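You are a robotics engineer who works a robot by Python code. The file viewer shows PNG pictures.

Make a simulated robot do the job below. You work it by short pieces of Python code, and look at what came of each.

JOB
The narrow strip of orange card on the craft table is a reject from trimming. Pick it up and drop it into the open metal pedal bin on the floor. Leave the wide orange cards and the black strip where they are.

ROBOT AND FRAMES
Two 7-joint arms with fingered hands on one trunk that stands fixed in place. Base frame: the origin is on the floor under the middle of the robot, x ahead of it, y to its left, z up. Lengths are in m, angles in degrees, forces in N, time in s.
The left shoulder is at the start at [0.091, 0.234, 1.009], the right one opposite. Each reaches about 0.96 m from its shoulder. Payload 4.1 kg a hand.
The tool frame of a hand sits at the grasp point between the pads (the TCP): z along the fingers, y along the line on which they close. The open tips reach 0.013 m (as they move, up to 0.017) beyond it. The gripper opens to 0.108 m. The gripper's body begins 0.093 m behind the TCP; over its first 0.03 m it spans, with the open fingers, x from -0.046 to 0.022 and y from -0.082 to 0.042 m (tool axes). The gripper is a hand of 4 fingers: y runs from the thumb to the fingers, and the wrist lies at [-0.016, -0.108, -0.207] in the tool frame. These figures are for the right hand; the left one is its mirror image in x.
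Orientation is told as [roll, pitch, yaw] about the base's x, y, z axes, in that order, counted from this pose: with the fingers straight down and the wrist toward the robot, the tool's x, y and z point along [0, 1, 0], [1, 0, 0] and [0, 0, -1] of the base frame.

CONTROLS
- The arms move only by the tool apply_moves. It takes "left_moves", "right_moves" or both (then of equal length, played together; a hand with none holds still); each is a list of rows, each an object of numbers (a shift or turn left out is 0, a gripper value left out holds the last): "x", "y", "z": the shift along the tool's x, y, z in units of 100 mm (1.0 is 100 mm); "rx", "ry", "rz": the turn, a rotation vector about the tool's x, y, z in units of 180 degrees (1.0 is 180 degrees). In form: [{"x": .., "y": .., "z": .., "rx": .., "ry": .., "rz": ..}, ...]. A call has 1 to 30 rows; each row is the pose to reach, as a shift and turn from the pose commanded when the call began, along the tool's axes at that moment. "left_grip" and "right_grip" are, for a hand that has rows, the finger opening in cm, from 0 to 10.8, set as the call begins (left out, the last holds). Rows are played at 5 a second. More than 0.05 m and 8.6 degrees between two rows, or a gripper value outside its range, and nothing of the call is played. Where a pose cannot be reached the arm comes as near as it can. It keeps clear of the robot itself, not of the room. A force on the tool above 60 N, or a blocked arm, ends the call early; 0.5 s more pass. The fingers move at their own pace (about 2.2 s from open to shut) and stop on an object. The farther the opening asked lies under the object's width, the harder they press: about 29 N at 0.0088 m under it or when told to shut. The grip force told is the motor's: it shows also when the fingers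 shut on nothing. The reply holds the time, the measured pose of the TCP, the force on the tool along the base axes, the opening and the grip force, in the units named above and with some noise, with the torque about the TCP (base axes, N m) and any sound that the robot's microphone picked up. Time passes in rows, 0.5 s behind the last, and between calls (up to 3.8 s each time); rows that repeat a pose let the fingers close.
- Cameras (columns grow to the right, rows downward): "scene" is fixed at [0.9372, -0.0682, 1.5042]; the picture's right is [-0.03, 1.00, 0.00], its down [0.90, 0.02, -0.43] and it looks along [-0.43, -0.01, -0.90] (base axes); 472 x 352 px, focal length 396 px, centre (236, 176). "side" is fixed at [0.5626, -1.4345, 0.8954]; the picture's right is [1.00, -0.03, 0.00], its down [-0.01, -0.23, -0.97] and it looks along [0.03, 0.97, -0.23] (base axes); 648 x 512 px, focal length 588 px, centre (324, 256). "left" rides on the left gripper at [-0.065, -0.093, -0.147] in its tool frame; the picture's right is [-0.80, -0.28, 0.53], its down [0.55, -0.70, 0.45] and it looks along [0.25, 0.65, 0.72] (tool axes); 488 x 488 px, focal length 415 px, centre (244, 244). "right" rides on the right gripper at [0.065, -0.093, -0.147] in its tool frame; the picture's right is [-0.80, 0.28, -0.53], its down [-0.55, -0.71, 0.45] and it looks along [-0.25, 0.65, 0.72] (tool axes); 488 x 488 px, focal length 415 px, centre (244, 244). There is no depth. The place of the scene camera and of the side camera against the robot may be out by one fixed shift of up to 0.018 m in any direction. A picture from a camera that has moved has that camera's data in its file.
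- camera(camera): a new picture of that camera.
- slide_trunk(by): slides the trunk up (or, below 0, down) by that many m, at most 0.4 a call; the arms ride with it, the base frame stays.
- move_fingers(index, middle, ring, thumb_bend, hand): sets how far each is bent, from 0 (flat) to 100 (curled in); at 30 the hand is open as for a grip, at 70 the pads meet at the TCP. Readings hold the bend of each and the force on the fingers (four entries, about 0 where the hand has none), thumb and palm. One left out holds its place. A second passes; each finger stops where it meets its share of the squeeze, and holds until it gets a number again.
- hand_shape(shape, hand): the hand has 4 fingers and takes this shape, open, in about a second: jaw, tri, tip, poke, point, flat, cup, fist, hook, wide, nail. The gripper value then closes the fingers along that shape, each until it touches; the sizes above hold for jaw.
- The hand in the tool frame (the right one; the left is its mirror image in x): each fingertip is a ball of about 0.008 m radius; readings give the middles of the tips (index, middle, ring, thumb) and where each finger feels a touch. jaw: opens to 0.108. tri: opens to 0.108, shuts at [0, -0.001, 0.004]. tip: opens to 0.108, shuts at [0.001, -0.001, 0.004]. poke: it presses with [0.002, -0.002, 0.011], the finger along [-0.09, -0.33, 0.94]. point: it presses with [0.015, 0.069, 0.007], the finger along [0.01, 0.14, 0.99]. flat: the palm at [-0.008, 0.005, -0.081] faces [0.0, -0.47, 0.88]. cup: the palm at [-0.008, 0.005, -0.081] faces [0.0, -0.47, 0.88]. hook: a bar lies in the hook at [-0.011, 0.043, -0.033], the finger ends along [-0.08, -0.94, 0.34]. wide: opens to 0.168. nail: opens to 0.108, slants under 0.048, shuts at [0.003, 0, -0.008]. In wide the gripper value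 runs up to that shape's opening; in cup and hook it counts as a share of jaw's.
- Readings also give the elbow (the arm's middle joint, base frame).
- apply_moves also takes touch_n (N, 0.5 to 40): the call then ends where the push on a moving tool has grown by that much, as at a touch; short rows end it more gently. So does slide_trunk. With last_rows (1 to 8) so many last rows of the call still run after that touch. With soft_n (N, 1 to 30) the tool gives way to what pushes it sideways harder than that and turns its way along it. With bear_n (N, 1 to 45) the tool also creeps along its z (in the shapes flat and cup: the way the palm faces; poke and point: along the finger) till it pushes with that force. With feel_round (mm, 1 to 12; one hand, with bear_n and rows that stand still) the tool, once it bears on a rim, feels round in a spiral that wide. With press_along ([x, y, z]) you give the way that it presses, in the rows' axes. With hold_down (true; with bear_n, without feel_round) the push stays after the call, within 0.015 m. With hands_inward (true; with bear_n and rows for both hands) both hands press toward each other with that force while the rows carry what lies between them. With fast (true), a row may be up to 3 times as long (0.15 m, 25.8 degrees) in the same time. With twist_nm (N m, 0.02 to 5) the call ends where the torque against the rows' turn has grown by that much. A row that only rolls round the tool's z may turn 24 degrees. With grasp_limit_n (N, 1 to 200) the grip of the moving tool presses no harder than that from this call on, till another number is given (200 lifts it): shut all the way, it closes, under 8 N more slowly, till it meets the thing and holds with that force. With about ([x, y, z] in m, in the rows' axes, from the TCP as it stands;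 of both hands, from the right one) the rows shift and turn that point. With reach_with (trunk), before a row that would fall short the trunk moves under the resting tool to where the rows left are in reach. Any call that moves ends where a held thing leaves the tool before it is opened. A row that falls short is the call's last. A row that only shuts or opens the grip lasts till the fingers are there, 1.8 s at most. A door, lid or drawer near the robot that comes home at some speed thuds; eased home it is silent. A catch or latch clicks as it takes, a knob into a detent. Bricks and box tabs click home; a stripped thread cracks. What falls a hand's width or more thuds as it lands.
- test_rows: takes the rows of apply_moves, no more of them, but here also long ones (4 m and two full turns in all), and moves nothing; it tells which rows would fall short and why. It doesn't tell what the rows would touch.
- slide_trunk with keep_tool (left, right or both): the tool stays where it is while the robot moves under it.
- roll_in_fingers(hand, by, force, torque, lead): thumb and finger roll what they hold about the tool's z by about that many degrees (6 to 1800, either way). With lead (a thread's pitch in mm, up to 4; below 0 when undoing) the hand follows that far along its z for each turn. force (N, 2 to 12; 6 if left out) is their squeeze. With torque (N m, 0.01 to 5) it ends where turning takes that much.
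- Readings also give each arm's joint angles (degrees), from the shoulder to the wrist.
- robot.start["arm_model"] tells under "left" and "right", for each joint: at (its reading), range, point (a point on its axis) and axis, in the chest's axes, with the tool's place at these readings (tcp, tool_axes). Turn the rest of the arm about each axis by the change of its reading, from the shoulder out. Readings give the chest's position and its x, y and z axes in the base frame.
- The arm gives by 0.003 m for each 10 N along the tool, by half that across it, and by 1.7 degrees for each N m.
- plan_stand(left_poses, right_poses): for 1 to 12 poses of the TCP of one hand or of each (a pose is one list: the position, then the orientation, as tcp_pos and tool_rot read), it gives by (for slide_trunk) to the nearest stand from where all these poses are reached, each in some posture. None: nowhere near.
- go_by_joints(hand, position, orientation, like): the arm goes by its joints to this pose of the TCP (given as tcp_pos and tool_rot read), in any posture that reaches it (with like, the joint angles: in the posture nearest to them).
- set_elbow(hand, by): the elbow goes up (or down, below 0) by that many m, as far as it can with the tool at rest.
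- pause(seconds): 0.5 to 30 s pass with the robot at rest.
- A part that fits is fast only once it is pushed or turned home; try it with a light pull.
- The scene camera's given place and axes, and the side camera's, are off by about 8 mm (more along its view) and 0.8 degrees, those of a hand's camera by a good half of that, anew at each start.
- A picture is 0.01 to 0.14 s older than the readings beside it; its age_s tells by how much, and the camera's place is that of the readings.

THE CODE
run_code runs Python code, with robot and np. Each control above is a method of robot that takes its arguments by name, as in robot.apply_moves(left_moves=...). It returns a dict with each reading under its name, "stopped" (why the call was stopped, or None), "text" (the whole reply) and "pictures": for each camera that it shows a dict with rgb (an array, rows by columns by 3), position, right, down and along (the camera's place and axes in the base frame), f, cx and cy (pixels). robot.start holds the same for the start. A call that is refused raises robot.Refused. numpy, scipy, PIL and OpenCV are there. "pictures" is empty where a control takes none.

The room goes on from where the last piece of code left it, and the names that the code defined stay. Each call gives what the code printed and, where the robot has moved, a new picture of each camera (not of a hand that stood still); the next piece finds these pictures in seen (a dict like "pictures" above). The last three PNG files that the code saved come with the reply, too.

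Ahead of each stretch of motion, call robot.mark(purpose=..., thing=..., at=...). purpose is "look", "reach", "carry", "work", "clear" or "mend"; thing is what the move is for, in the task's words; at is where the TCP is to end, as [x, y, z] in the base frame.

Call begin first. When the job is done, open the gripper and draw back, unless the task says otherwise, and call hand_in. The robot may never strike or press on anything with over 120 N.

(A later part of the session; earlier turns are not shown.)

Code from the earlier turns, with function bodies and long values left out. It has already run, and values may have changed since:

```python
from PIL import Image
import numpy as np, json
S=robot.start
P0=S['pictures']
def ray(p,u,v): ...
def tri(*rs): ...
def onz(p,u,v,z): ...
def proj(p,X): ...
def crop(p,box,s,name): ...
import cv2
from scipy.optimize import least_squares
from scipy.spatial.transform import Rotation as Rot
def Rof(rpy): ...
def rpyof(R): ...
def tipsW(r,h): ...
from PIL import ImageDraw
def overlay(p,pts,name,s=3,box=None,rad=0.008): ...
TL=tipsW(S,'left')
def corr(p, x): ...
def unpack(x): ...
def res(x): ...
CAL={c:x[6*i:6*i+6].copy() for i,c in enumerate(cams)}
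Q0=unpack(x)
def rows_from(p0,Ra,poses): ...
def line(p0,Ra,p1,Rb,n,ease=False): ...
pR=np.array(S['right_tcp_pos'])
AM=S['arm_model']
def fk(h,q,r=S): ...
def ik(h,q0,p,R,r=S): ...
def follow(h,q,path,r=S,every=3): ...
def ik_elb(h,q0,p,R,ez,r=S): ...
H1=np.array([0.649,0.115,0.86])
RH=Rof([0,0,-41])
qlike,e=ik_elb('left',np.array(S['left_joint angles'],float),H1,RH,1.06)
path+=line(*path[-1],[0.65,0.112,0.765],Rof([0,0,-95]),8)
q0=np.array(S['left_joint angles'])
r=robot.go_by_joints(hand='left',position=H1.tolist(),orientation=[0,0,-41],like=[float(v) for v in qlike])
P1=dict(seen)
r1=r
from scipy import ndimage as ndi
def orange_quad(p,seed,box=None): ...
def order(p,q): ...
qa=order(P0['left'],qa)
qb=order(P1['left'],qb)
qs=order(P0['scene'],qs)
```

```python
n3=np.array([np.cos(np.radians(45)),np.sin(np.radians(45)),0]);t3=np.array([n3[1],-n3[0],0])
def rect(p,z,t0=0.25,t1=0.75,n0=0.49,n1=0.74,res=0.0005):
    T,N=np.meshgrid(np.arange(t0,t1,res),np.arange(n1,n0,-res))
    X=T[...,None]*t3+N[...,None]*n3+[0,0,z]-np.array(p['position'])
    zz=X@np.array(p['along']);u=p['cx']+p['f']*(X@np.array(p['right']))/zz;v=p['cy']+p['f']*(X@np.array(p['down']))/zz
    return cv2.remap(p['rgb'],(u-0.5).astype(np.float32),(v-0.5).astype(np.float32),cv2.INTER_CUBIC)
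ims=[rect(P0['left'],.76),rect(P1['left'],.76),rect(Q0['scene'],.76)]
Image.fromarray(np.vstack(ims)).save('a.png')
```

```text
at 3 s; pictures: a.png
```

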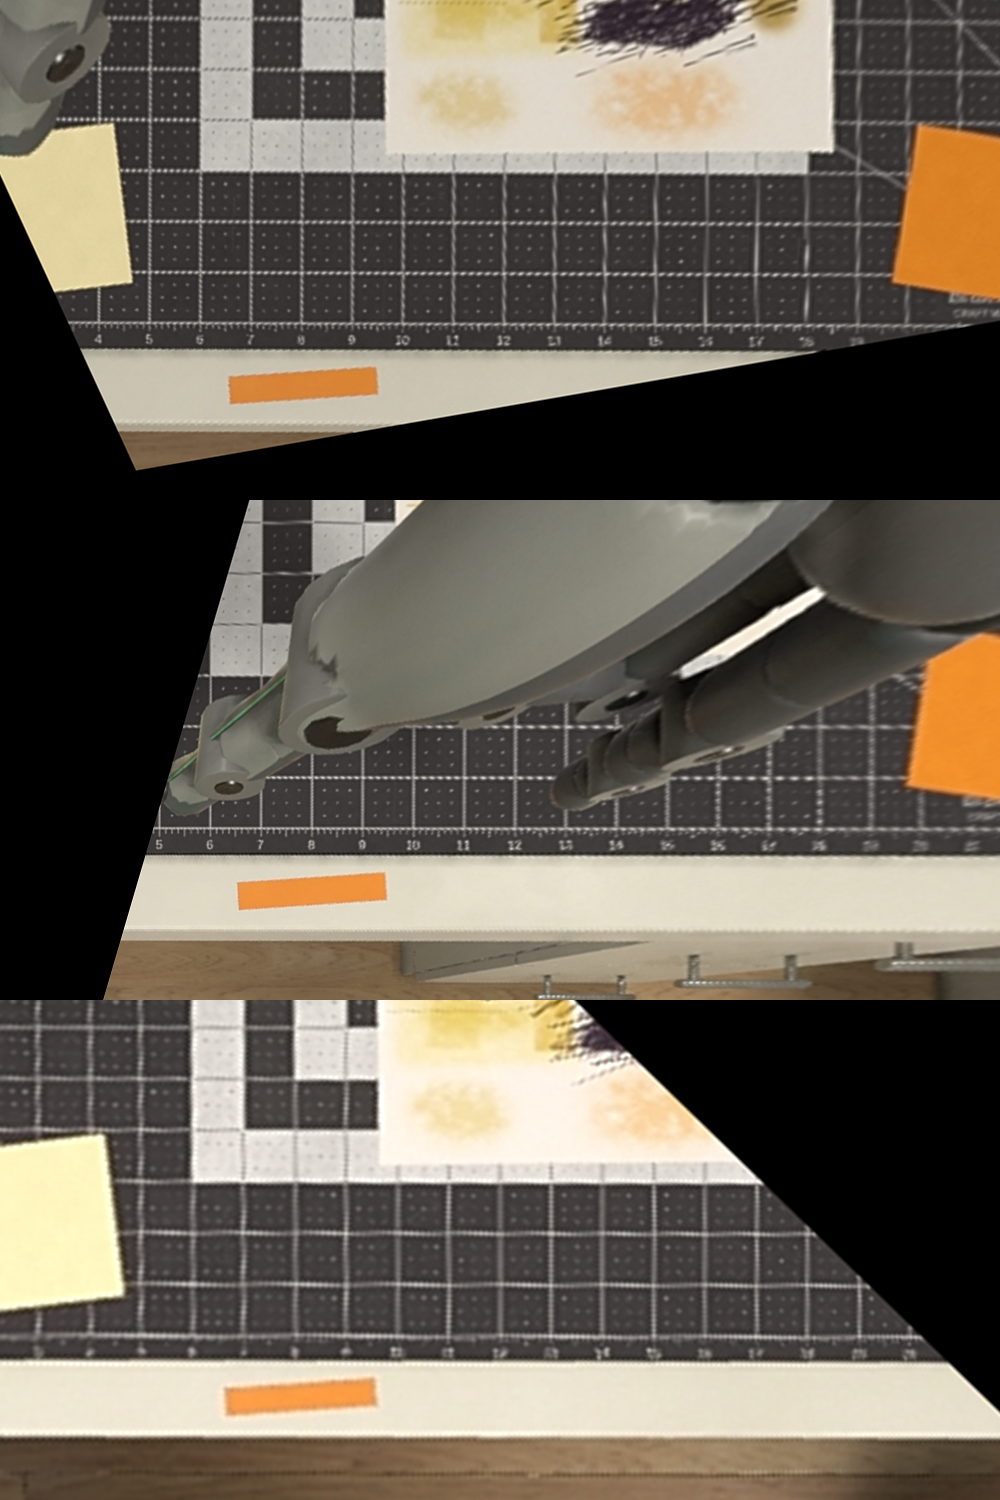

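```python
def gridpts(p,z,org,idx,thr=25):
    # org: rectified px of node (6,0); returns list of (i,j,uv)
    im=rect(p,z).astype(float).mean(2);out=[]
    for i,j in idx:
        cx_,cy_=org[0]+(i-6)*50.7,org[1]-j*50.8
        for it in range(2):
            a,b=int(round(cx_)),int(round(cy_));w=im[b-14:b+15,a-14:a+15]
            if w.shape!=(29,29): break
            px=np.median(w,0);py=np.median(w,1)
            def pk(s):
                s=s-np.median(s);k=6+np.argmax(s[6:23]);ss=np.clip(s[k-4:k+5],0,None);return k-4+(ss@np.arange(9))/(ss.sum()+1e-9)-14,s[k]
            dx,ax=pk(px);dy,ay=pk(py);cx_,cy_=a+dx,b+dy
        else:
            if ax>thr and ay>thr and w.min()>5 and np.median(w)<90:
                X=(0.25+cx_*.0005)*t3+(0.74-cy_*.0005)*n3+[0,0,z];out.append((i,j,proj(p,X)))
    return out
G0=gridpts(P0['left'],.76,(200,323),[(i,j) for i in range(5,17) for j in (1,2)]+[(5,3),(5,4),(5,5),(19,4),(19,5)])
G1=gridpts(P1['left'],.76,(209,329),[(i,1) for i in (8,9,10,11,12,16,17,18)]+[(7,2),(18,2),(19,2)]+[(i,0) for i in range(6,17)])
G0+=gridpts(P0['left'],.76,(200,323),[(i,0) for i in range(5,15)])
print(len(G0),len(G1))
views=[dict(p=P0['left'],G=G0,q=qa,tips=[(TL[0],(130+378/4,170+214/4)),(TL[1],(130+275/4,170+288/4)),(TL[2],(130+157/4,170+337/4))],edge=[(1368/3,1460/3),(1412/3,1250/3)]),
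dict(p=P1['left'],G=G1,q=qb,tips=[(tipsW(r1,'left')[0],(637/3,694/3))],edge=[(270+355/8,270),(270+600/8,270+560/8),(270+795/8,270+1000/8)])]
def fitL(views,tipw=3.0):
    def res(x):
        r=list(x[:3]/[.003,.003,.005])+list(x[3:6]/np.radians(.35))
        o=np.array([x[6],x[7],x[8]]);a=x[9];tt=np.array([np.cos(a),np.sin(a),0]);nn=np.array([-np.sin(a),np.cos(a),0])
        zt=x[8]-x[10];r.append((x[10]-.0025)/.001)
        for k,v in enumerate(views):
            e=x[20+6*k:26+6*k];r+=list(e[:3]/.0005)+list(e[3:]/np.radians(.1))
            p=corr(v['p'],x[:6]+e)
            for i,j,uv in v['G']: r+=list((proj(p,o+tt*(i-6)*.0254+nn*j*.0254)-uv)/0.4)
            for X,uv in v['tips']: r+=list((proj(p,X)-uv)/tipw)
            if v.get('q') is not None:
                for i in range(4):
                    if np.isfinite(v['q'][i][0]): r+=list((proj(p,[x[11+2*i],x[12+2*i],zt])-v['q'][i])/0.6)
            for uv in v['edge']: r.append((onz(p,*uv,zt)@n3-x[19])/0.001)
        return np.array(r)
    o=0.35*t3+0.578*n3
    x0=np.r_[np.zeros(6),o[:2],.76,np.radians(-45),.0025,0.6308,0.1214,0.6402,0.132,0.6971,0.0822,0.6882,0.0715,0.527,np.zeros(6*len(views))]
    F=least_squares(res,x0,loss='soft_l1',x_scale=0.001);x=F.x;sd=np.sqrt(np.diag(np.linalg.inv(F.jac.T@F.jac)))
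    print('cost',F.cost,len(F.fun),'cal',x[:3],np.degrees(x[3:6]));print('mat',x[6:9],np.degrees(x[9]),'thk',x[10],'edge n',x[19]);print(x[11:19].reshape(4,2));print('sd',sd[:20])
    return x
xL=fitL(views)
xL2=fitL(views,1000)
```

```text
39 21
cost 7.214711991452955 168 cal [ 0.0015  0.0024 -0.0066] [ 0.1048  0.2347 -0.278 ]
mat [0.6507 0.158  0.7621] -45.048562937364785 thk 0.0024376318554931715 edge n 0.5202343434330731
[[0.6334 0.1189]
 [0.6424 0.1292]
 [0.6987 0.0801]
 [0.6897 0.0698]]
sd [0.0011 0.0013 0.0021 0.0039 0.0035 0.005  0.0015 0.001  0.0017 0.0063
 0.0008 0.0016 0.001  0.0015 0.001  0.0017 0.001  0.0017 0.001  0.0014]
cost 4.740972332569583 168 cal [ 0.0016  0.0004 -0.0055] [ 0.2106  0.4426 -0.0703]
mat [0.6522 0.1556 0.7617] -45.365903717595664 thk 0.0025260071386674 edge n 0.5195024097315356
[[0.6347 0.1166]
 [0.6437 0.1269]
 [0.6998 0.0774]
 [0.6908 0.0672]]
sd [0.0027 0.0023 0.0039 0.0038 0.0041 0.0047 0.0015 0.0017 0.0049 0.0064
 0.0008 0.0016 0.0016 0.0016 0.0017 0.0017 0.0018 0.0017 0.0018 0.0016]
at 3 s; pictures: none, as the robot has not moved
```

```python
CMD={'left':(H1.copy(),RH.copy()),'right':(pR.copy(),Rof([0,0.2,0]))}
def play(left=None,right=None,**kw):
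    a={}
    if left: a['left_moves']=rows_from(*CMD['left'],left)
    if right: a['right_moves']=rows_from(*CMD['right'],right)
    r=robot.apply_moves(**a,**kw)
    for h,pa in (('left',left),('right',right)):
        if pa: CMD[h]=(np.array(pa[-1][0]),pa[-1][1])
    return r
def brief(r,hs=('left','right')):
    print('t',r['time'],'stopped',r['stopped'])
    for h in hs:
        for k in ('tcp_pos','tool_rot','force','gripper_width','grasp_force','finger forces','fingertips','joint angles','elbow'): print(' ',h,k,r[h+'_'+k])
H2=np.array([0.6525,0.1112,0.785]);SB=np.array([0.630,-0.034,0.762]);RS=Rof([0,-90,55])
lp=line(*CMD['left'],H2,RH,16,True);rp=line(*CMD['right'],SB,RS,16,True)
t=robot.test_rows(left_moves=rows_from(*CMD['left'],lp),right_moves=rows_from(*CMD['right'],rp))['text'];print(t)
if 'every row is in reach' in t:
    robot.mark(purpose="reach",thing="narrow strip of orange card",at=[0.6525,0.1112,0.772])
    robot.hand_shape(shape='tip',hand='right')
    r=play(left=lp,right=rp,left_grip=0.6,right_grip=3.0);brief(r)
```

```text
every row is in reach
left fingertips at the last pose, as now bent (base frame): [[0.698, 0.071, 0.782], [0.656, 0.121, 0.836], [0.665, 0.136, 0.845], [0.611, 0.157, 0.783]]
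right fingertips at the last pose, as now bent (base frame): [[0.623, -0.025, 0.825], [0.639, -0.035, 0.826], [0.651, -0.049, 0.826], [0.636, -0.035, 0.703]]
t 10.8 stopped None
  left tcp_pos [0.6534, 0.1101, 0.7847]
  left tool_rot [0.0, 0.1, -41.0]
  left force [-1.0, -0.6, -1.3]
  left gripper_width 0.0052
  left grasp_force 0.0
  left finger forces [0.1, 0.0, 0.0, 0.0, 0.1, 0.0]
  left fingertips [[-0.0005, 0.01, 0.0034], [0.0104, -0.0034, -0.0511], [0.0265, -0.0078, -0.0601], [-0.0011, -0.0101, 0.0036]]
  left joint angles [74.8, 59.3, -74.4, 116.0, 64.4, -52.6, 39.9]
  left elbow [0.3881, 0.4814, 1.0107]
  right tcp_pos [0.6295, -0.0332, 0.7628]
  right tool_rot [75.3, -90.0, -20.4]
  right force [0.8, 0.4, 0.0]
  right gripper_width 0.0318
  right grasp_force 0.0
  right finger forces [0.0, 0.1, 0.0, 0.1, 0.0, 0.0]
  right fingertips [[0.0004, 0.022, 0.0031], [-0.0098, -0.0042, -0.0509], [-0.0268, -0.0078, -0.0602], [-0.0012, -0.0237, 0.003]]
  right joint angles [28.9, 36.5, -41.0, 84.3, -154.9, -45.6, -153.0]
  right elbow [0.2781, -0.4345, 0.7282]
at 11 s; pictures: scene, right, left, side
```

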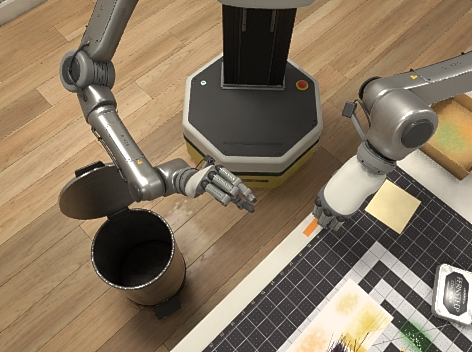

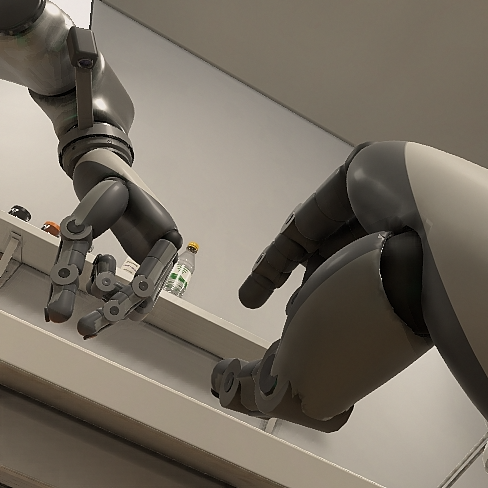

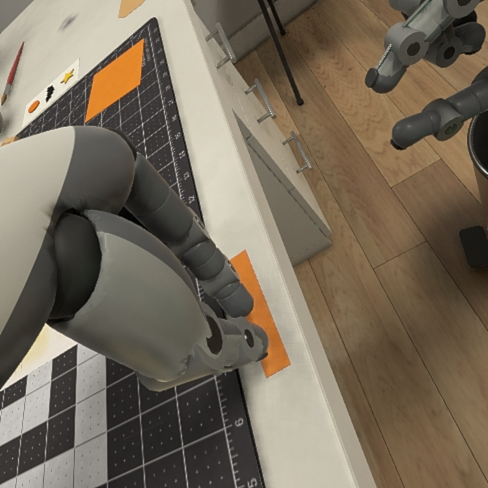

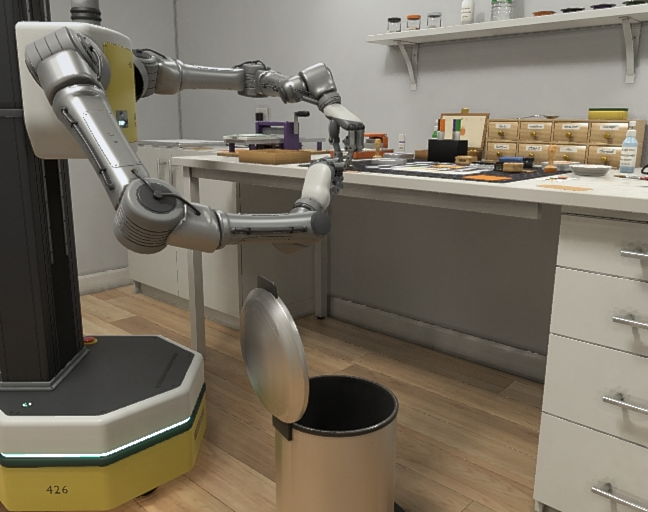

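```python
P2=dict(seen);r2=r
pc=corr(P2['left'],xL[:6]);T2=tipsW(r2,'left')[[0,3]]
C=np.c_[xL[11:19].reshape(4,2),np.full(4,xL[8]-xL[10])]
def draw(p,name,box,s,balls=[],marks=[],polys=[]):
    im=Image.fromarray(p['rgb']).resize((p['rgb'].shape[1]*s,p['rgb'].shape[0]*s),Image.BICUBIC);d=ImageDraw.Draw(im)
    for X in balls:
        z=(np.array(X)-p['position'])@np.array(p['along']);u,v=proj(p,X)*s;r=0.0075*p['f']/z*s
        d.ellipse([u-r,v-r,u+r,v+r],outline=(0,255,0));d.ellipse([u-2,v-2,u+2,v+2],fill=(0,255,0))
    for X in marks:
        u,v=proj(p,X)*s;d.line([u-6,v,u+6,v],fill=(0,0,255),width=2);d.line([u,v-6,u,v+6],fill=(0,0,255),width=2)
    for Pn in polys:
        d.line([tuple(proj(p,X)*s) for X in Pn],fill=(255,0,255))
    im.crop([b*s for b in box]).save(name)
draw(pc,'a.png',(190,235,320,395),7,T2,[np.r_[X[:2],.76] for X in T2],[np.vstack([C,C[:1]])])
draw(corr(P2['right'],np.zeros(6)),'b.png',(20,240,300,430),5,list(T2)+list(tipsW(r2,'right')[[0,3]]),[],[[0.52*n3+t*t3+[0,0,.76] for t in (0.3,0.6)]])
draw(pc,'c.png',(340,20,488,170),6,list(tipsW(r2,'right')[[0,3]]))
A=C[:2].mean(0);B=C[2:].mean(0);e=(B-A)/np.linalg.norm(B-A);w=np.array([-e[1],e[0],0])
print([((X-A)@e,(X-A)@w) for X in T2])
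```

```text
[(np.float64(0.030835919844119805), np.float64(-0.0007975199253695128)), (np.float64(0.01073652579794701), np.float64(-0.0014277269021803541))]
at 11 s; pictures: a.png, b.png, c.png
```

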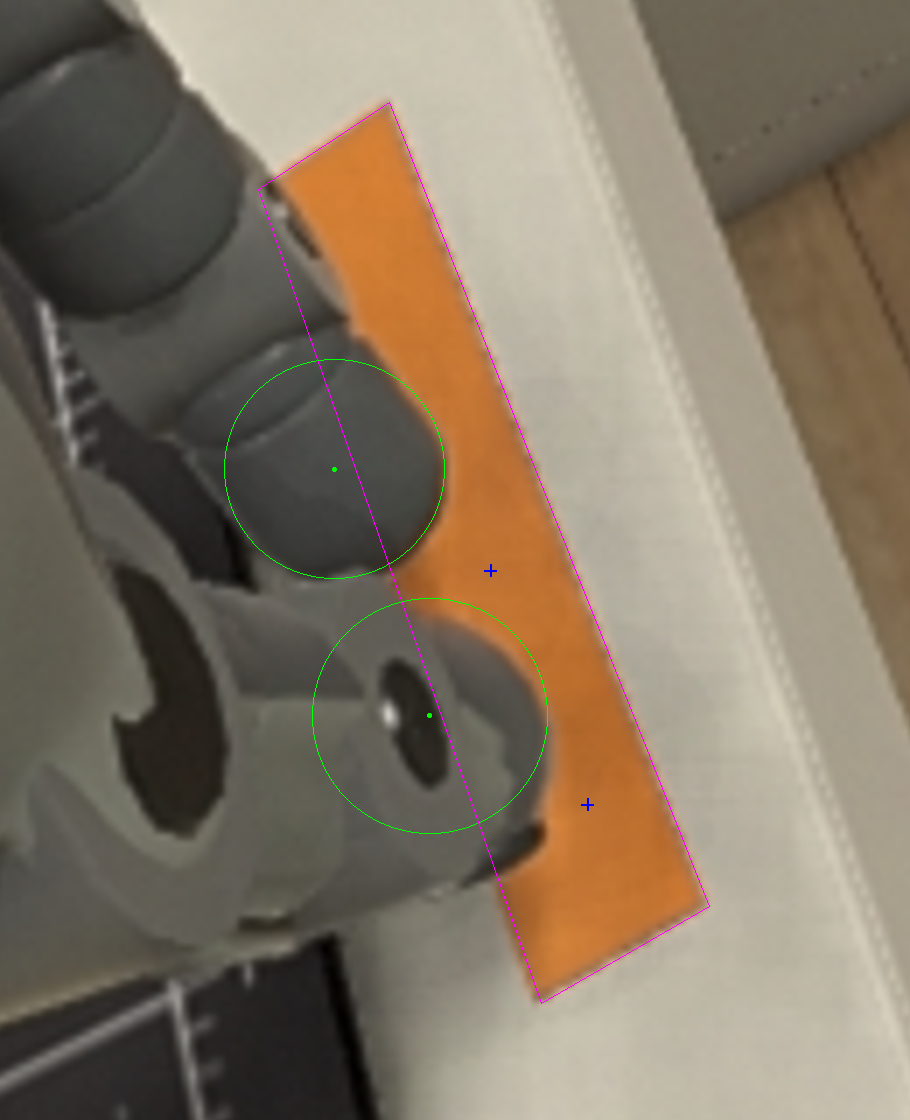

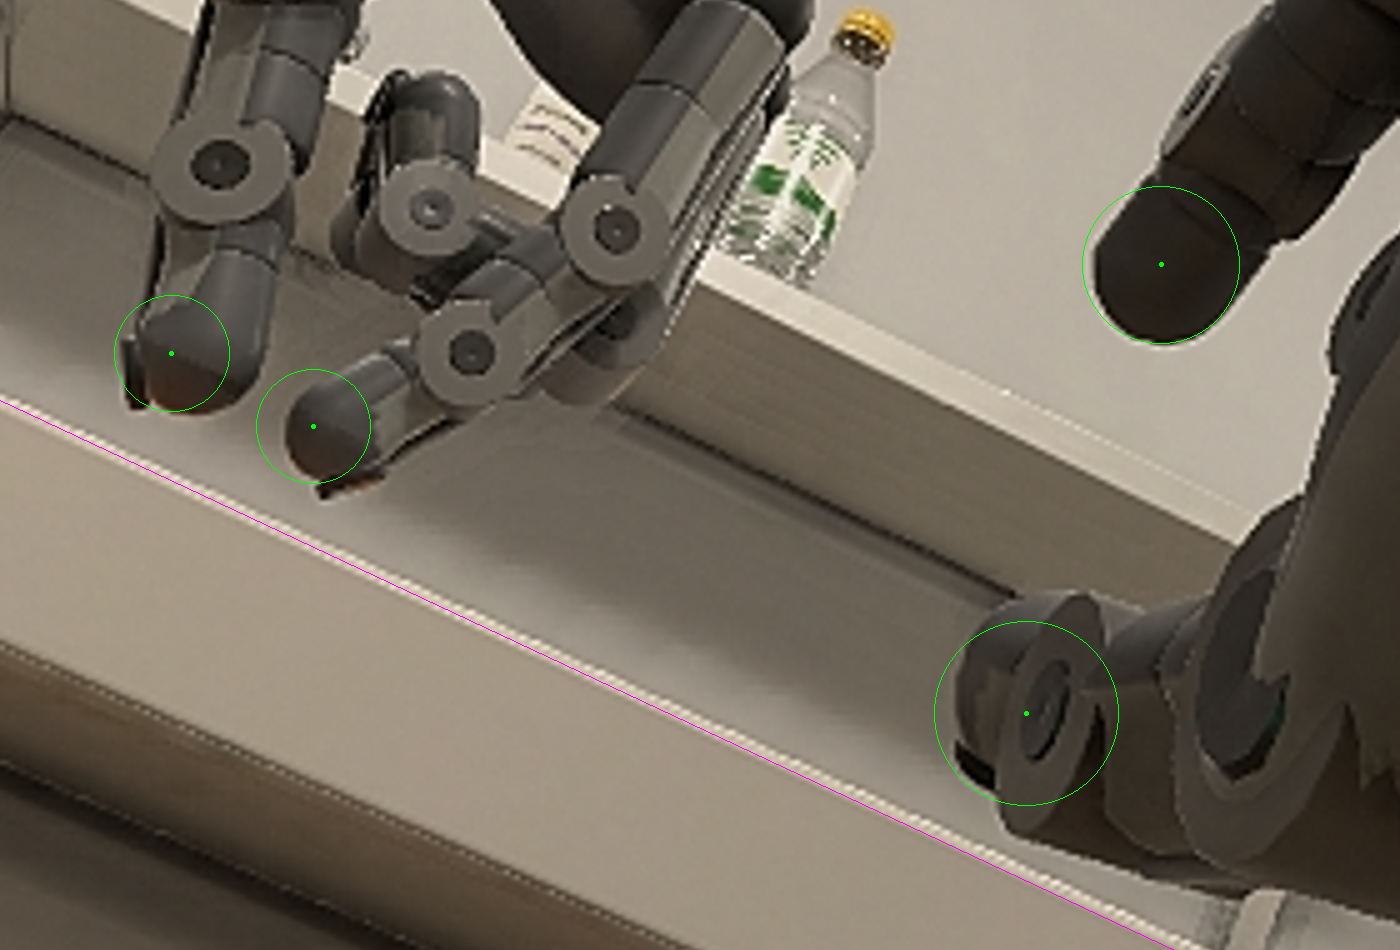

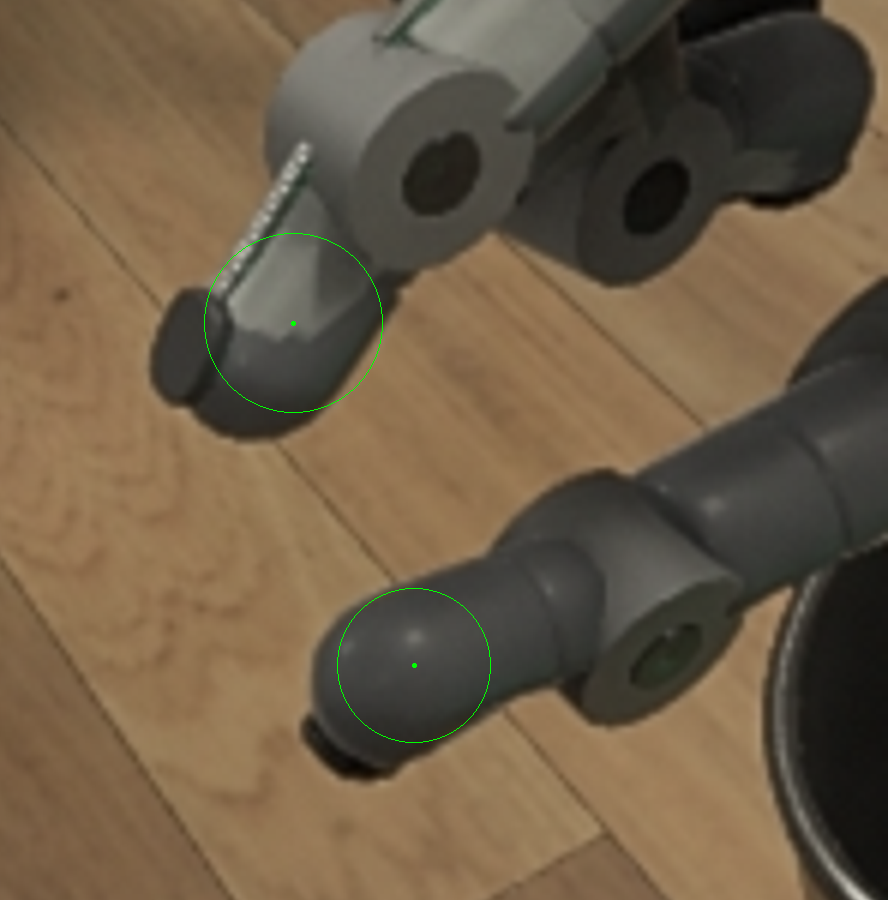

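```python
def plane_view(p,o,ex,ey,xr,yr,res=0.0001):
    Xs,Ys=np.meshgrid(np.arange(*xr,res),np.arange(*yr,res))
    X=o+Xs[...,None]*ex+Ys[...,None]*ey-np.array(p['position'])
    zz=X@np.array(p['along']);u=p['cx']+p['f']*(X@np.array(p['right']))/zz;v=p['cy']+p['f']*(X@np.array(p['down']))/zz
    return cv2.remap(p['rgb'],(u-0.5).astype(np.float32),(v-0.5).astype(np.float32),cv2.INTER_CUBIC)
def gam(a,g=0.6): return (255*(a/255.)**g).astype(np.uint8)
Rl=Rof(r2['left_tool_rot']);ol=np.array(r2['left_tcp_pos'])
im=gam(plane_view(P2['right'],ol,Rl[:,1],Rl[:,2],(-0.03,0.06),(-0.05,0.025),0.00008)).copy()
for k in range(-4,3): cv2.line(im,(0,int((k*.01+.05)/.00008)),(15,int((k*.01+.05)/.00008)),(255,0,0),1)
Image.fromarray(im).save('a.png')
print('view dir in tool',Rl.T@(ol-np.array(P2['right']['position'])))
Rr=Rof(r2['right_tool_rot']);orr=np.array(r2['right_tcp_pos'])
Image.fromarray(gam(plane_view(pc,orr,Rr[:,1],Rr[:,2],(-0.045,0.06),(-0.05,0.025),0.0001))).save('b.png')
print('view dir in tool',Rr.T@(orr-pc['position']))
Rr0=Rof(S['right_tool_rot'])
Image.fromarray(gam(plane_view(Q0['side'],pR,Rr0[:,1],Rr0[:,2],(-0.09,0.1),(-0.11,0.025),0.0002))).save('c.png')
print([k for k in r2.keys()])
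```

```text
view dir in tool [ 0.2775 -0.0258 -0.1133]
view dir in tool [-0.1694 -0.1725 -0.075 ]
['stopped', 'text', 'time', 'left_tcp_pos', 'left_tool_rot', 'left_force', 'left_ft_torque', 'left_gripper_width', 'left_grasp_force', 'left_shape', 'left_bend', 'left_finger forces', 'left_fingertips', 'left_joint angles', 'left_elbow', 'right_tcp_pos', 'right_tool_rot', 'right_force', 'right_ft_torque', 'right_gripper_width', 'right_grasp_force', 'right_shape', 'right_bend', 'right_finger forces', 'right_fingertips', 'right_joint angles', 'right_elbow', "left joints allow a turn about the tool's z of", "right joints allow a turn about the tool's z of", 'trunk travel left (down, up)', 'chest position', 'chest axes', 'pictures']
at 11 s; pictures: a.png, b.png, c.png
```

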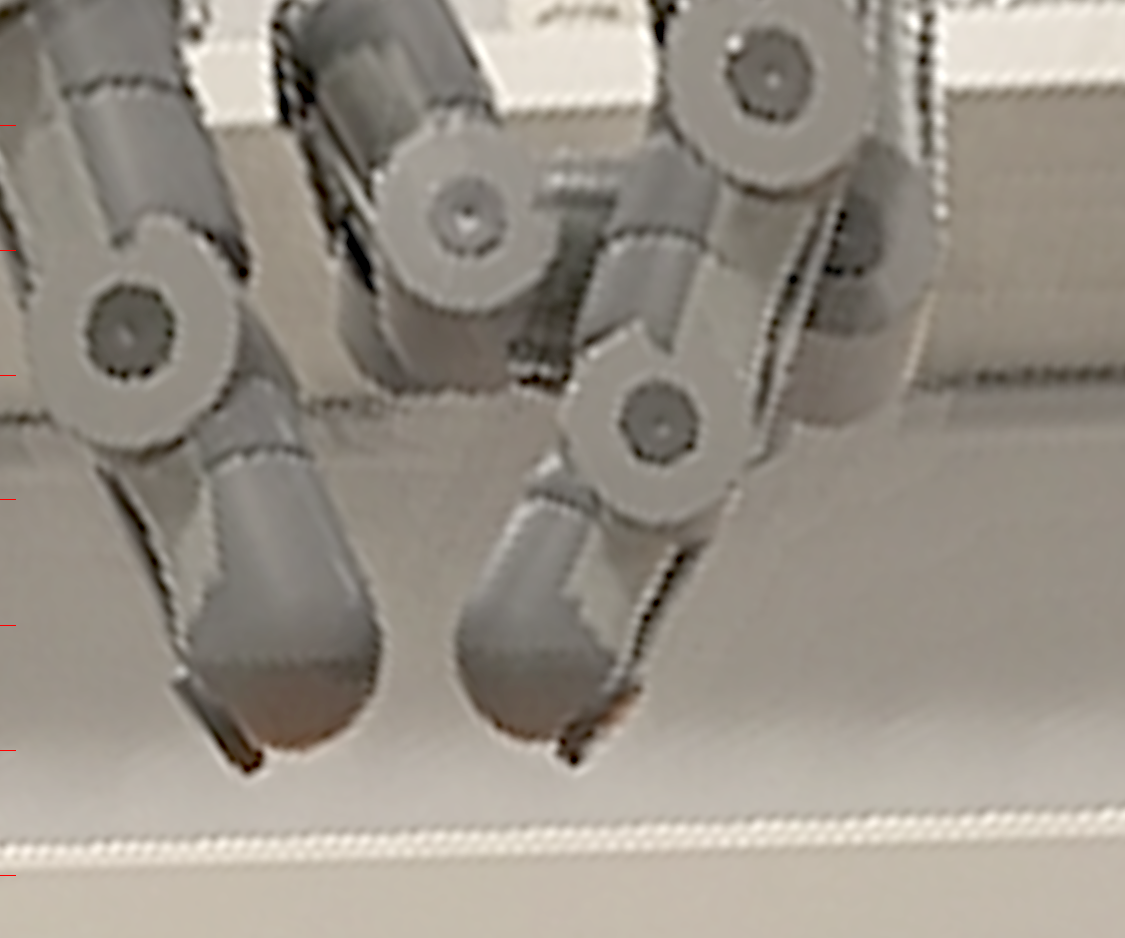

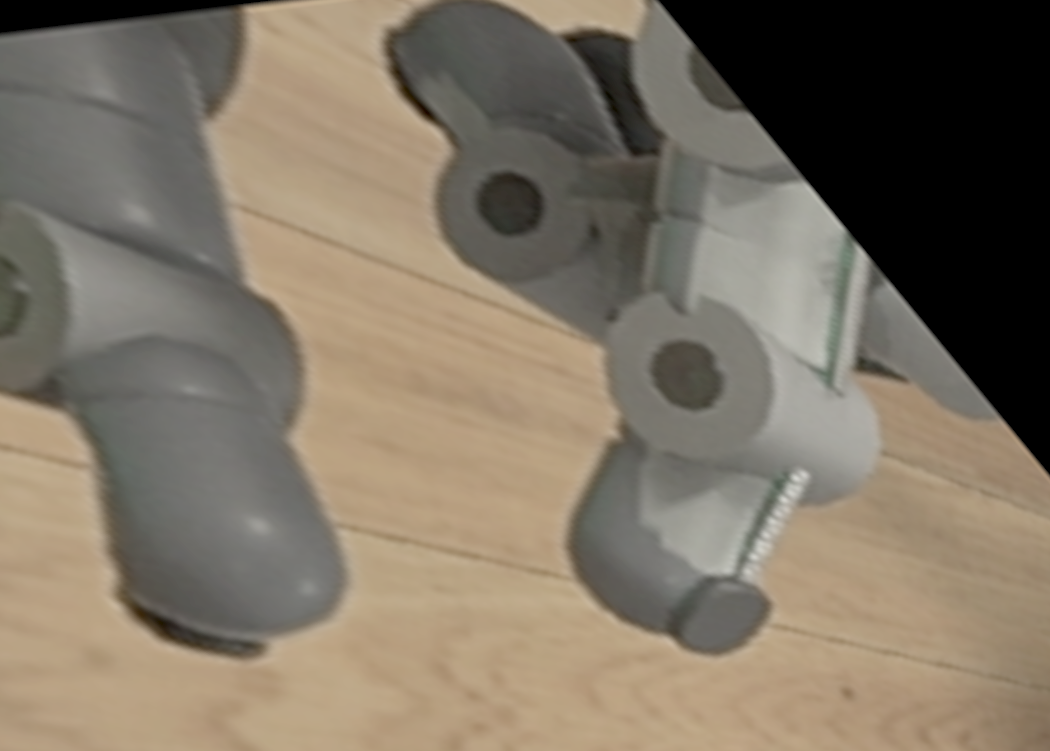

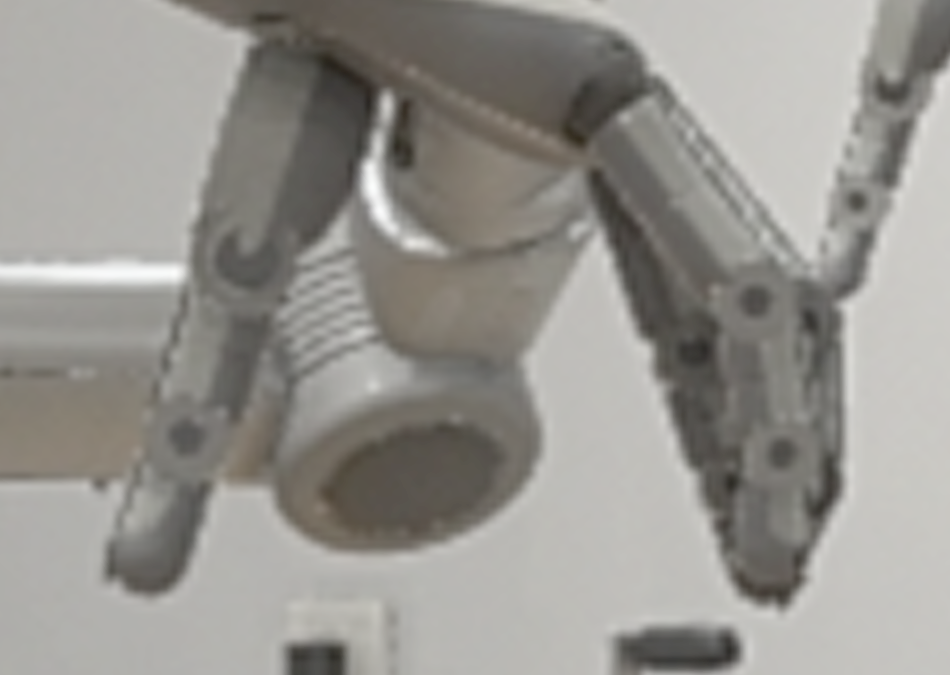

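```python
from scipy.optimize import minimize_scalar, nnls
Ls,Ws=74.6,13.7
def sim(path,b,off,c,mu,th0=-3.9,out=False):
    # path: list of (t,n,handangle); theta>0: B end swings outward
    th=np.radians(th0);log=[];mx=0
    for k in range(len(path)-1):
        f=np.array(path[k][:2]);v=np.array(path[k+1][:2])-f;wh=np.radians(path[k+1][2]-path[k][2])
        e=np.array([np.cos(th),-np.sin(th)]);w=np.array([np.sin(th),np.cos(th)])
        P=[e*a+w*(d-off) for a,d in((-b,-Ws/2),(Ls-b,-Ws/2),(Ls-b,Ws/2),(-b,Ws/2))];Q=[]
        mx=max(mx,max(p[1] for p in P)+f[1])
        for i in range(4):
            p,q=P[i],P[(i+1)%4];a1,a2=p[1]+f[1],q[1]+f[1]
            if a1>=0:Q.append(p)
            if a1*a2<0:Q.append(p+(q-p)*a1/(a1-a2))
        Q=np.array(Q);Aq=np.vstack([np.ones(len(Q))*100,Q.T*10,np.eye(len(Q))]);N=nnls(Aq,np.r_[100,0,0,np.zeros(len(Q))])[0]
        D=lambda om:mu*(N*np.linalg.norm(v+om*np.c_[Q[:,1],-Q[:,0]],axis=1)).sum()+c*np.sqrt(1-mu**2)*abs(om-wh)
        th+=minimize_scalar(D,bounds=(-.1,.1),method='bounded',options={'xatol':1e-6}).x;log.append(np.degrees(th))
    return np.array(log),mx
def mk(S_,turn,n0=19.2,n1=27.5,n2=24.5):
    s=np.arange(0,S_+.1,1.);n=np.interp(s,[0,4,10,S_*0.55,S_],[n0,n0+5,n1,n1,n2]);return list(zip(s,n,turn*s/S_))
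for b in (8,11):
  for off in (0,2):
    for c,mu in ((0,.4),(2,.4),(2,.6),(5,.4),(5,.6),(10,.6)):
        lg,mx=sim(mk(80,56),b,off,c,mu);print(b,off,c,mu,np.round(lg[[9,19,39,59,79]]),round(mx,1))
```

```text
8 0 0 0.4 [-4. -4. -4. -4. -4.] 38.9
8 0 2 0.4 [ 2.  8. 18. 29. 43.] 36.6
8 0 2 0.6 [ 1.  4.  9. 15. 21.] 35.7
8 0 5 0.4 [ 3. 10. 24. 38. 52.] 37.2
8 0 5 0.6 [ 3. 10. 24. 38. 52.] 37.2
8 0 10 0.6 [ 3. 10. 24. 38. 52.] 37.2
8 2 0 0.4 [-4. -4. -4. -4. -4.] 36.9
8 2 2 0.4 [ 2.  8. 18. 28. 41.] 34.8
8 2 2 0.6 [ 0.  3.  9. 15. 21.] 33.7
8 2 5 0.4 [ 3. 10. 24. 38. 52.] 35.4
8 2 5 0.6 [ 3. 10. 24. 38. 52.] 35.4
8 2 10 0.6 [ 3. 10. 24. 38. 52.] 35.4
11 0 0 0.4 [-4. -4. -4. -4. -4.] 38.7
11 0 2 0.4 [ 2.  5. 13. 21. 30.] 36.9
11 0 2 0.6 [-0.  2.  6. 11. 15.] 35.7
11 0 5 0.4 [ 3. 10. 24. 38. 52.] 38.6
11 0 5 0.6 [ 3.  9. 20. 32. 46.] 38.0
11 0 10 0.6 [ 3. 10. 24. 38. 52.] 38.6
11 2 0 0.4 [-4. -4. -4. -4. -4.] 36.7
11 2 2 0.4 [ 1.  6. 13. 21. 29.] 35.0
11 2 2 0.6 [-0.  2.  6. 11. 15.] 33.7
11 2 5 0.4 [ 3. 10. 24. 38. 52.] 36.8
11 2 5 0.6 [ 3.  9. 20. 32. 46.] 36.2
11 2 10 0.6 [ 3. 10. 24. 38. 52.] 36.8
at 11 s; pictures: none, as the robot has not moved
```

```python
def mk2(S_,turn,n0=19.8,n1=21,n2=16.5):
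    s=np.arange(0,S_+.1,1.);n=np.interp(s,[0,S_*.35,S_],[n0,n1,n2]);return list(zip(s,n,turn*s/S_))
for S_ in (30,50,70):
    for c,mu in ((9.25,.3),(9.25,.45),(9.25,.6),(12,.45),(12,.6)):
        lg,mx=sim(mk2(S_,56),17,0,c,mu);print(S_,c,mu,np.round(lg[[S_//2-1,-1]]),round(mx,1))
def pose_tip(X,yaw,tilt,tipt,roll=0):
    R=Rof([0,0,yaw])@Rot.from_euler('xy',[tilt,roll],degrees=True).as_matrix()
    return np.array(X)-R@tipt,R
tipt=np.array([0.0003,0.0612,0.0037])
print(pose_tip([0,0,0],0,-12,tipt)[1])
X0=A+e*0.017+[0,0,0.02]
p1,R1=pose_tip(X0,49,-12,tipt)
lp=line(*CMD['left'],p1,R1,14,True)
lp+=[pose_tip(X0-[0,0,.0125]+t3*0.06*s-n3*.0035*s,49-56*s,-12,tipt) for s in np.linspace(0,1,12)]
print(robot.test_rows(left_moves=rows_from(*CMD['left'],lp[:14]))['text'])
print(robot.test_rows(left_moves=rows_from(*CMD['left'],lp))['text'])
follow('left',r2['left_joint angles'],lp,r2)
print(r2["left joints allow a turn about the tool's z of"])
```

```text
30 9.25 0.3 [24. 52.] 34.2
30 9.25 0.45 [21. 49.] 33.9
30 9.25 0.6 [ 9. 25.] 30.6
30 12 0.45 [24. 52.] 34.2
30 12 0.6 [16. 41.] 32.8
50 9.25 0.3 [24. 52.] 34.2
50 9.25 0.45 [24. 52.] 34.2
50 9.25 0.6 [17. 44.] 33.2
50 12 0.45 [24. 52.] 34.2
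50 12 0.6 [24. 52.] 34.2
70 9.25 0.3 [24. 52.] 34.2
70 9.25 0.45 [24. 52.] 34.2
70 9.25 0.6 [24. 52.] 34.2
70 12 0.45 [24. 52.] 34.2
70 12 0.6 [24. 52.] 34.2
[[ 0.      0.9781  0.2079]
 [ 1.      0.      0.    ]
 [ 0.      0.2079 -0.9781]]
every row is in reach
left fingertips at the last pose, as now bent (base frame): [[0.619, 0.074, 0.769], [0.594, 0.062, 0.82], [0.578, 0.07, 0.827], [0.605, 0.059, 0.765]]
every row is in reach
left fingertips at the last pose, as now bent (base frame): [[0.641, 0.073, 0.756], [0.617, 0.087, 0.807], [0.615, 0.104, 0.814], [0.62, 0.075, 0.753]]
0 [ 74.  58. -74. 116.  60. -55.  46.] 0.0 elb [0.3892 0.4774 1.0027] wr [0.5722 0.1873 0.9906]
3 [ 72.  55. -74. 121.  45. -69.  70.] 0.0 elb [0.3993 0.4629 0.9812] wr [0.5347 0.1486 0.9836]
6 [ 72.  47. -76. 123.  37. -91.  94.] 0.0 elb [0.4244 0.4201 0.9606] wr [0.5024 0.0878 0.9728]
9 [  73.   37.  -76.  119.   38. -113.  115.] 0.0 elb [0.4474 0.3605 0.9381] wr [0.4917 0.0225 0.9611]
12 [  88.   33.  -90.  116.   57. -114.  143.] 0.0 elb [0.4683 0.3097 1.0199] wr [ 0.4983 -0.0252  0.9523]
15 [  89.   33.  -94.  116.   57. -111.  145.] 0.0 elb [0.469  0.305  1.0283] wr [ 0.4924 -0.025   0.938 ]
18 [  90.   38.  -98.  122.   46. -101.  135.] 0.0 elb [0.461  0.3367 1.0397] wr [0.4738 0.0101 0.938 ]
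21 [  90.   44. -101.  125.   36.  -89.  125.] 0.0 elb [0.4478 0.3739 1.048 ] wr [0.4687 0.0513 0.938 ]
24 [  89.   50. -104.  126.   28.  -74.  113.] 0.0 elb [0.4298 0.4119 1.0531] wr [0.4782 0.0949 0.9379]
25 [  89.   52. -104.  125.   26.  -68.  109.] 0.0 elb [0.4234 0.4233 1.0545] wr [0.4847 0.1093 0.9379]
[190.0, -140.0]
at 11 s; pictures: scene, side
```

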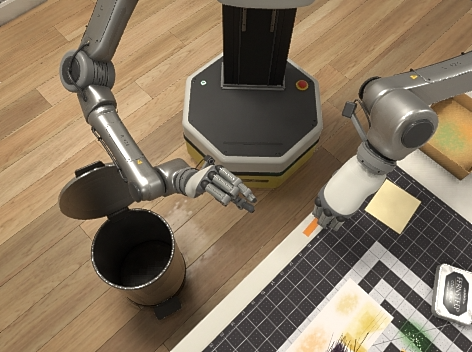

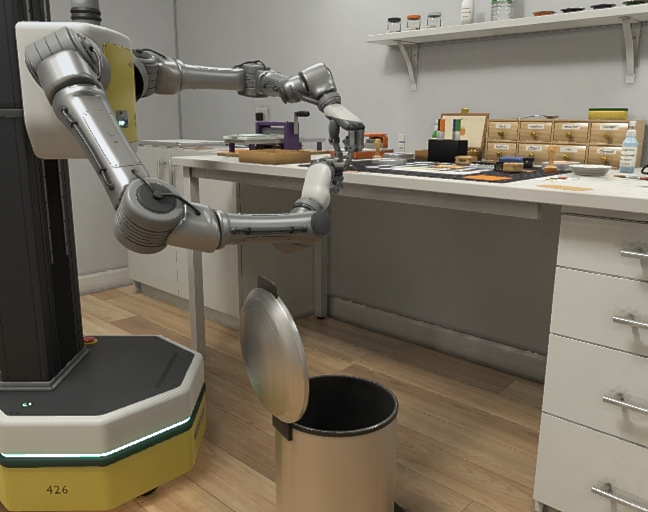

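```python
def boxdist(X,pr,Rr_):
    v=Rr_.T@(X-pr);lo=np.array([-.051,-.07,-.14]);hi=np.array([.025,.06,.012]);return np.linalg.norm(np.maximum(0,np.maximum(lo-v,v-hi)))
YAW0,TILT=42,-12
p1,R1=pose_tip(X0,YAW0,TILT,tipt)
chk=line(*CMD['left'],p1,R1,14,True)+[pose_tip(X0-[0,0,.0125]+t3*0.05*s-n3*.0035*s,YAW0-56*s,TILT,tipt) for s in np.linspace(0,1,8)]
d=np.array([[boxdist(p+R@np.array(k),*CMD['right']) for k in ([-.065,-.093,-.147],[0.007,-.061,0.002],[-.025,-.04,-.09])] for p,R in chk]);print(d.min(0))
print('thumb n,z',[(round((p+R@[0.007,-.061,.002])@n3-.52,3),round((p+R@[0.007,-.061,.002])[2],3)) for p,R in chk[:14:2]])
assert d.min()>0.035
robot.mark(purpose="reach",thing="narrow strip of orange card",at=[float(v) for v in p1-[0,0,0.012]])
r=robot.hand_shape(shape='tri',hand='left');print(r['left_fingertips'],r['left_force'],r['left_finger forces'])
ft=np.array(r['left_fingertips']);tipt=ft[:2].mean(0)
p1,R1=pose_tip(X0,YAW0,TILT,tipt)
r=play(left=line(*CMD['left'],p1,R1,13,True));brief(r,('left',))
```

```text
[0.0636 0.0759 0.047 ]
thumb n,z [(np.float64(0.016), np.float64(0.782)), (np.float64(-0.002), np.float64(0.779)), (np.float64(-0.025), np.float64(0.775)), (np.float64(-0.048), np.float64(0.77)), (np.float64(-0.069), np.float64(0.765)), (np.float64(-0.086), np.float64(0.76)), (np.float64(-0.096), np.float64(0.757))]
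[[-0.0086, 0.0603, 0.004], [0.0098, 0.0571, 0.0046], [0.0265, -0.0078, -0.0601], [0.0076, -0.0602, 0.0021]] [-0.3, 0.5, -0.6] [0.0, 0.0, 0.0, 0.0, 0.0, 0.0]
t 15.4 stopped None
  left tcp_pos [0.6084, 0.0734, 0.7711]
  left tool_rot [-0.2, -11.8, 42.0]
  left force [0.1, 0.1, 0.0]
  left gripper_width 0.1052
  left grasp_force 0.2
  left finger forces [0.0, 0.1, 0.0, 0.0, 0.1, 0.0]
  left fingertips [[-0.0092, 0.0607, 0.0045], [0.0095, 0.0602, 0.0037], [0.0265, -0.0078, -0.0601], [0.0074, -0.0609, 0.0019]]
  left joint angles [85.2, 34.8, -88.4, 119.5, 53.0, -115.4, 141.1]
  left elbow [0.4655, 0.3229, 1.0077]
at 15 s; pictures: scene, right, left, side
```

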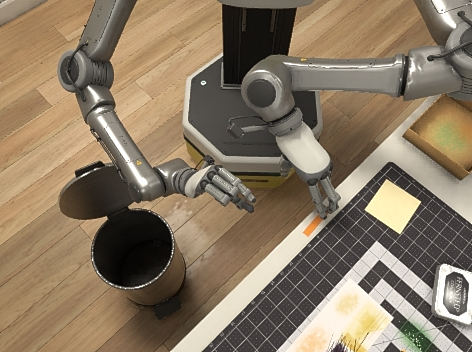

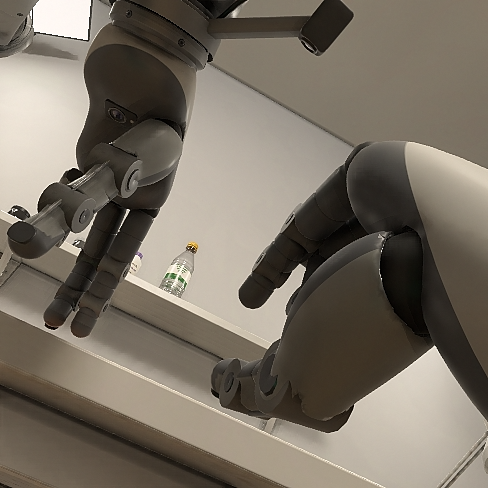

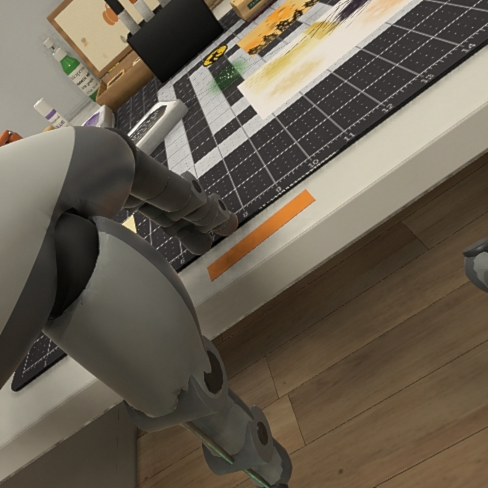

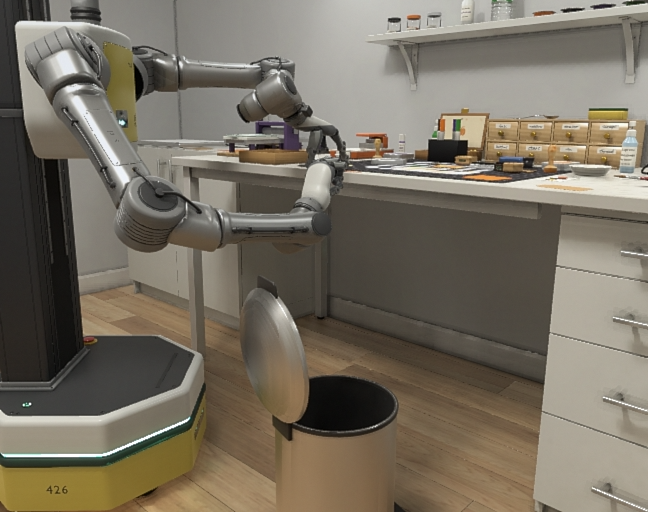

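```python
P3=dict(seen);r3=r
q3=order(corr(P3['left'],xL[:6]),orange_quad(P3['left'],(262,235)));print(q3)
T3=tipsW(r3,'left')
views3=views+[dict(p=P2['left'],G=[],q=np.array([[190+710/7,235+907/7],[190+541/7,235+1002/7],[np.nan,np.nan],[190+389/7,235+102/7]]),tips=[(T2[0],(190+334/7,235+469/7))],edge=[]),dict(p=P3['left'],G=[],q=q3,tips=[],edge=[])]
xL=fitL(views3)
C=np.c_[xL[11:19].reshape(4,2),np.full(4,xL[8]-xL[10])]
A=C[:2].mean(0);B=C[2:].mean(0);e=(B-A)/np.linalg.norm(B-A);w=np.array([-e[1],e[0],0])
print([np.array([(X-A)@e,(X-A)@w,X[2]]) for X in T3[:2]])
pc=corr(P3['left'],xL[:6])
draw(pc,'a.png',(160,160,340,310),7,T3[:2],[np.r_[X[:2],C[0,2]] for X in T3[:2]],[np.vstack([C,C[:1]])])
draw(P3['right'],'b.png',(20,250,150,380),8,T3[:2],[],[[0.52*n3+t*t3+[0,0,.76] for t in (0.3,0.6)]])
```

```text
[[211.643  281.7935]
 [207.0759 267.7101]
 [305.6755 189.2157]
 [315.4078 199.975 ]]
cost 8.538689595465097 196 cal [ 0.0018  0.0024 -0.0084] [ 0.1583  0.2522 -0.1436]
mat [0.6495 0.1581 0.7632] -45.18726323210097 thk 0.0024487212691277987 edge n 0.519464180708321
[[0.6321 0.1191]
 [0.6412 0.1294]
 [0.6972 0.0803]
 [0.6882 0.07  ]]
sd [0.0009 0.001  0.0012 0.0036 0.0034 0.0039 0.0008 0.0006 0.0012 0.0054
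 0.0007 0.0007 0.0006 0.0007 0.0007 0.0007 0.0007 0.0007 0.0006 0.0009]
[array([0.0285, 0.002 , 0.7791]), array([0.0098, 0.0035, 0.7798])]
at 15 s; pictures: a.png, b.png
```

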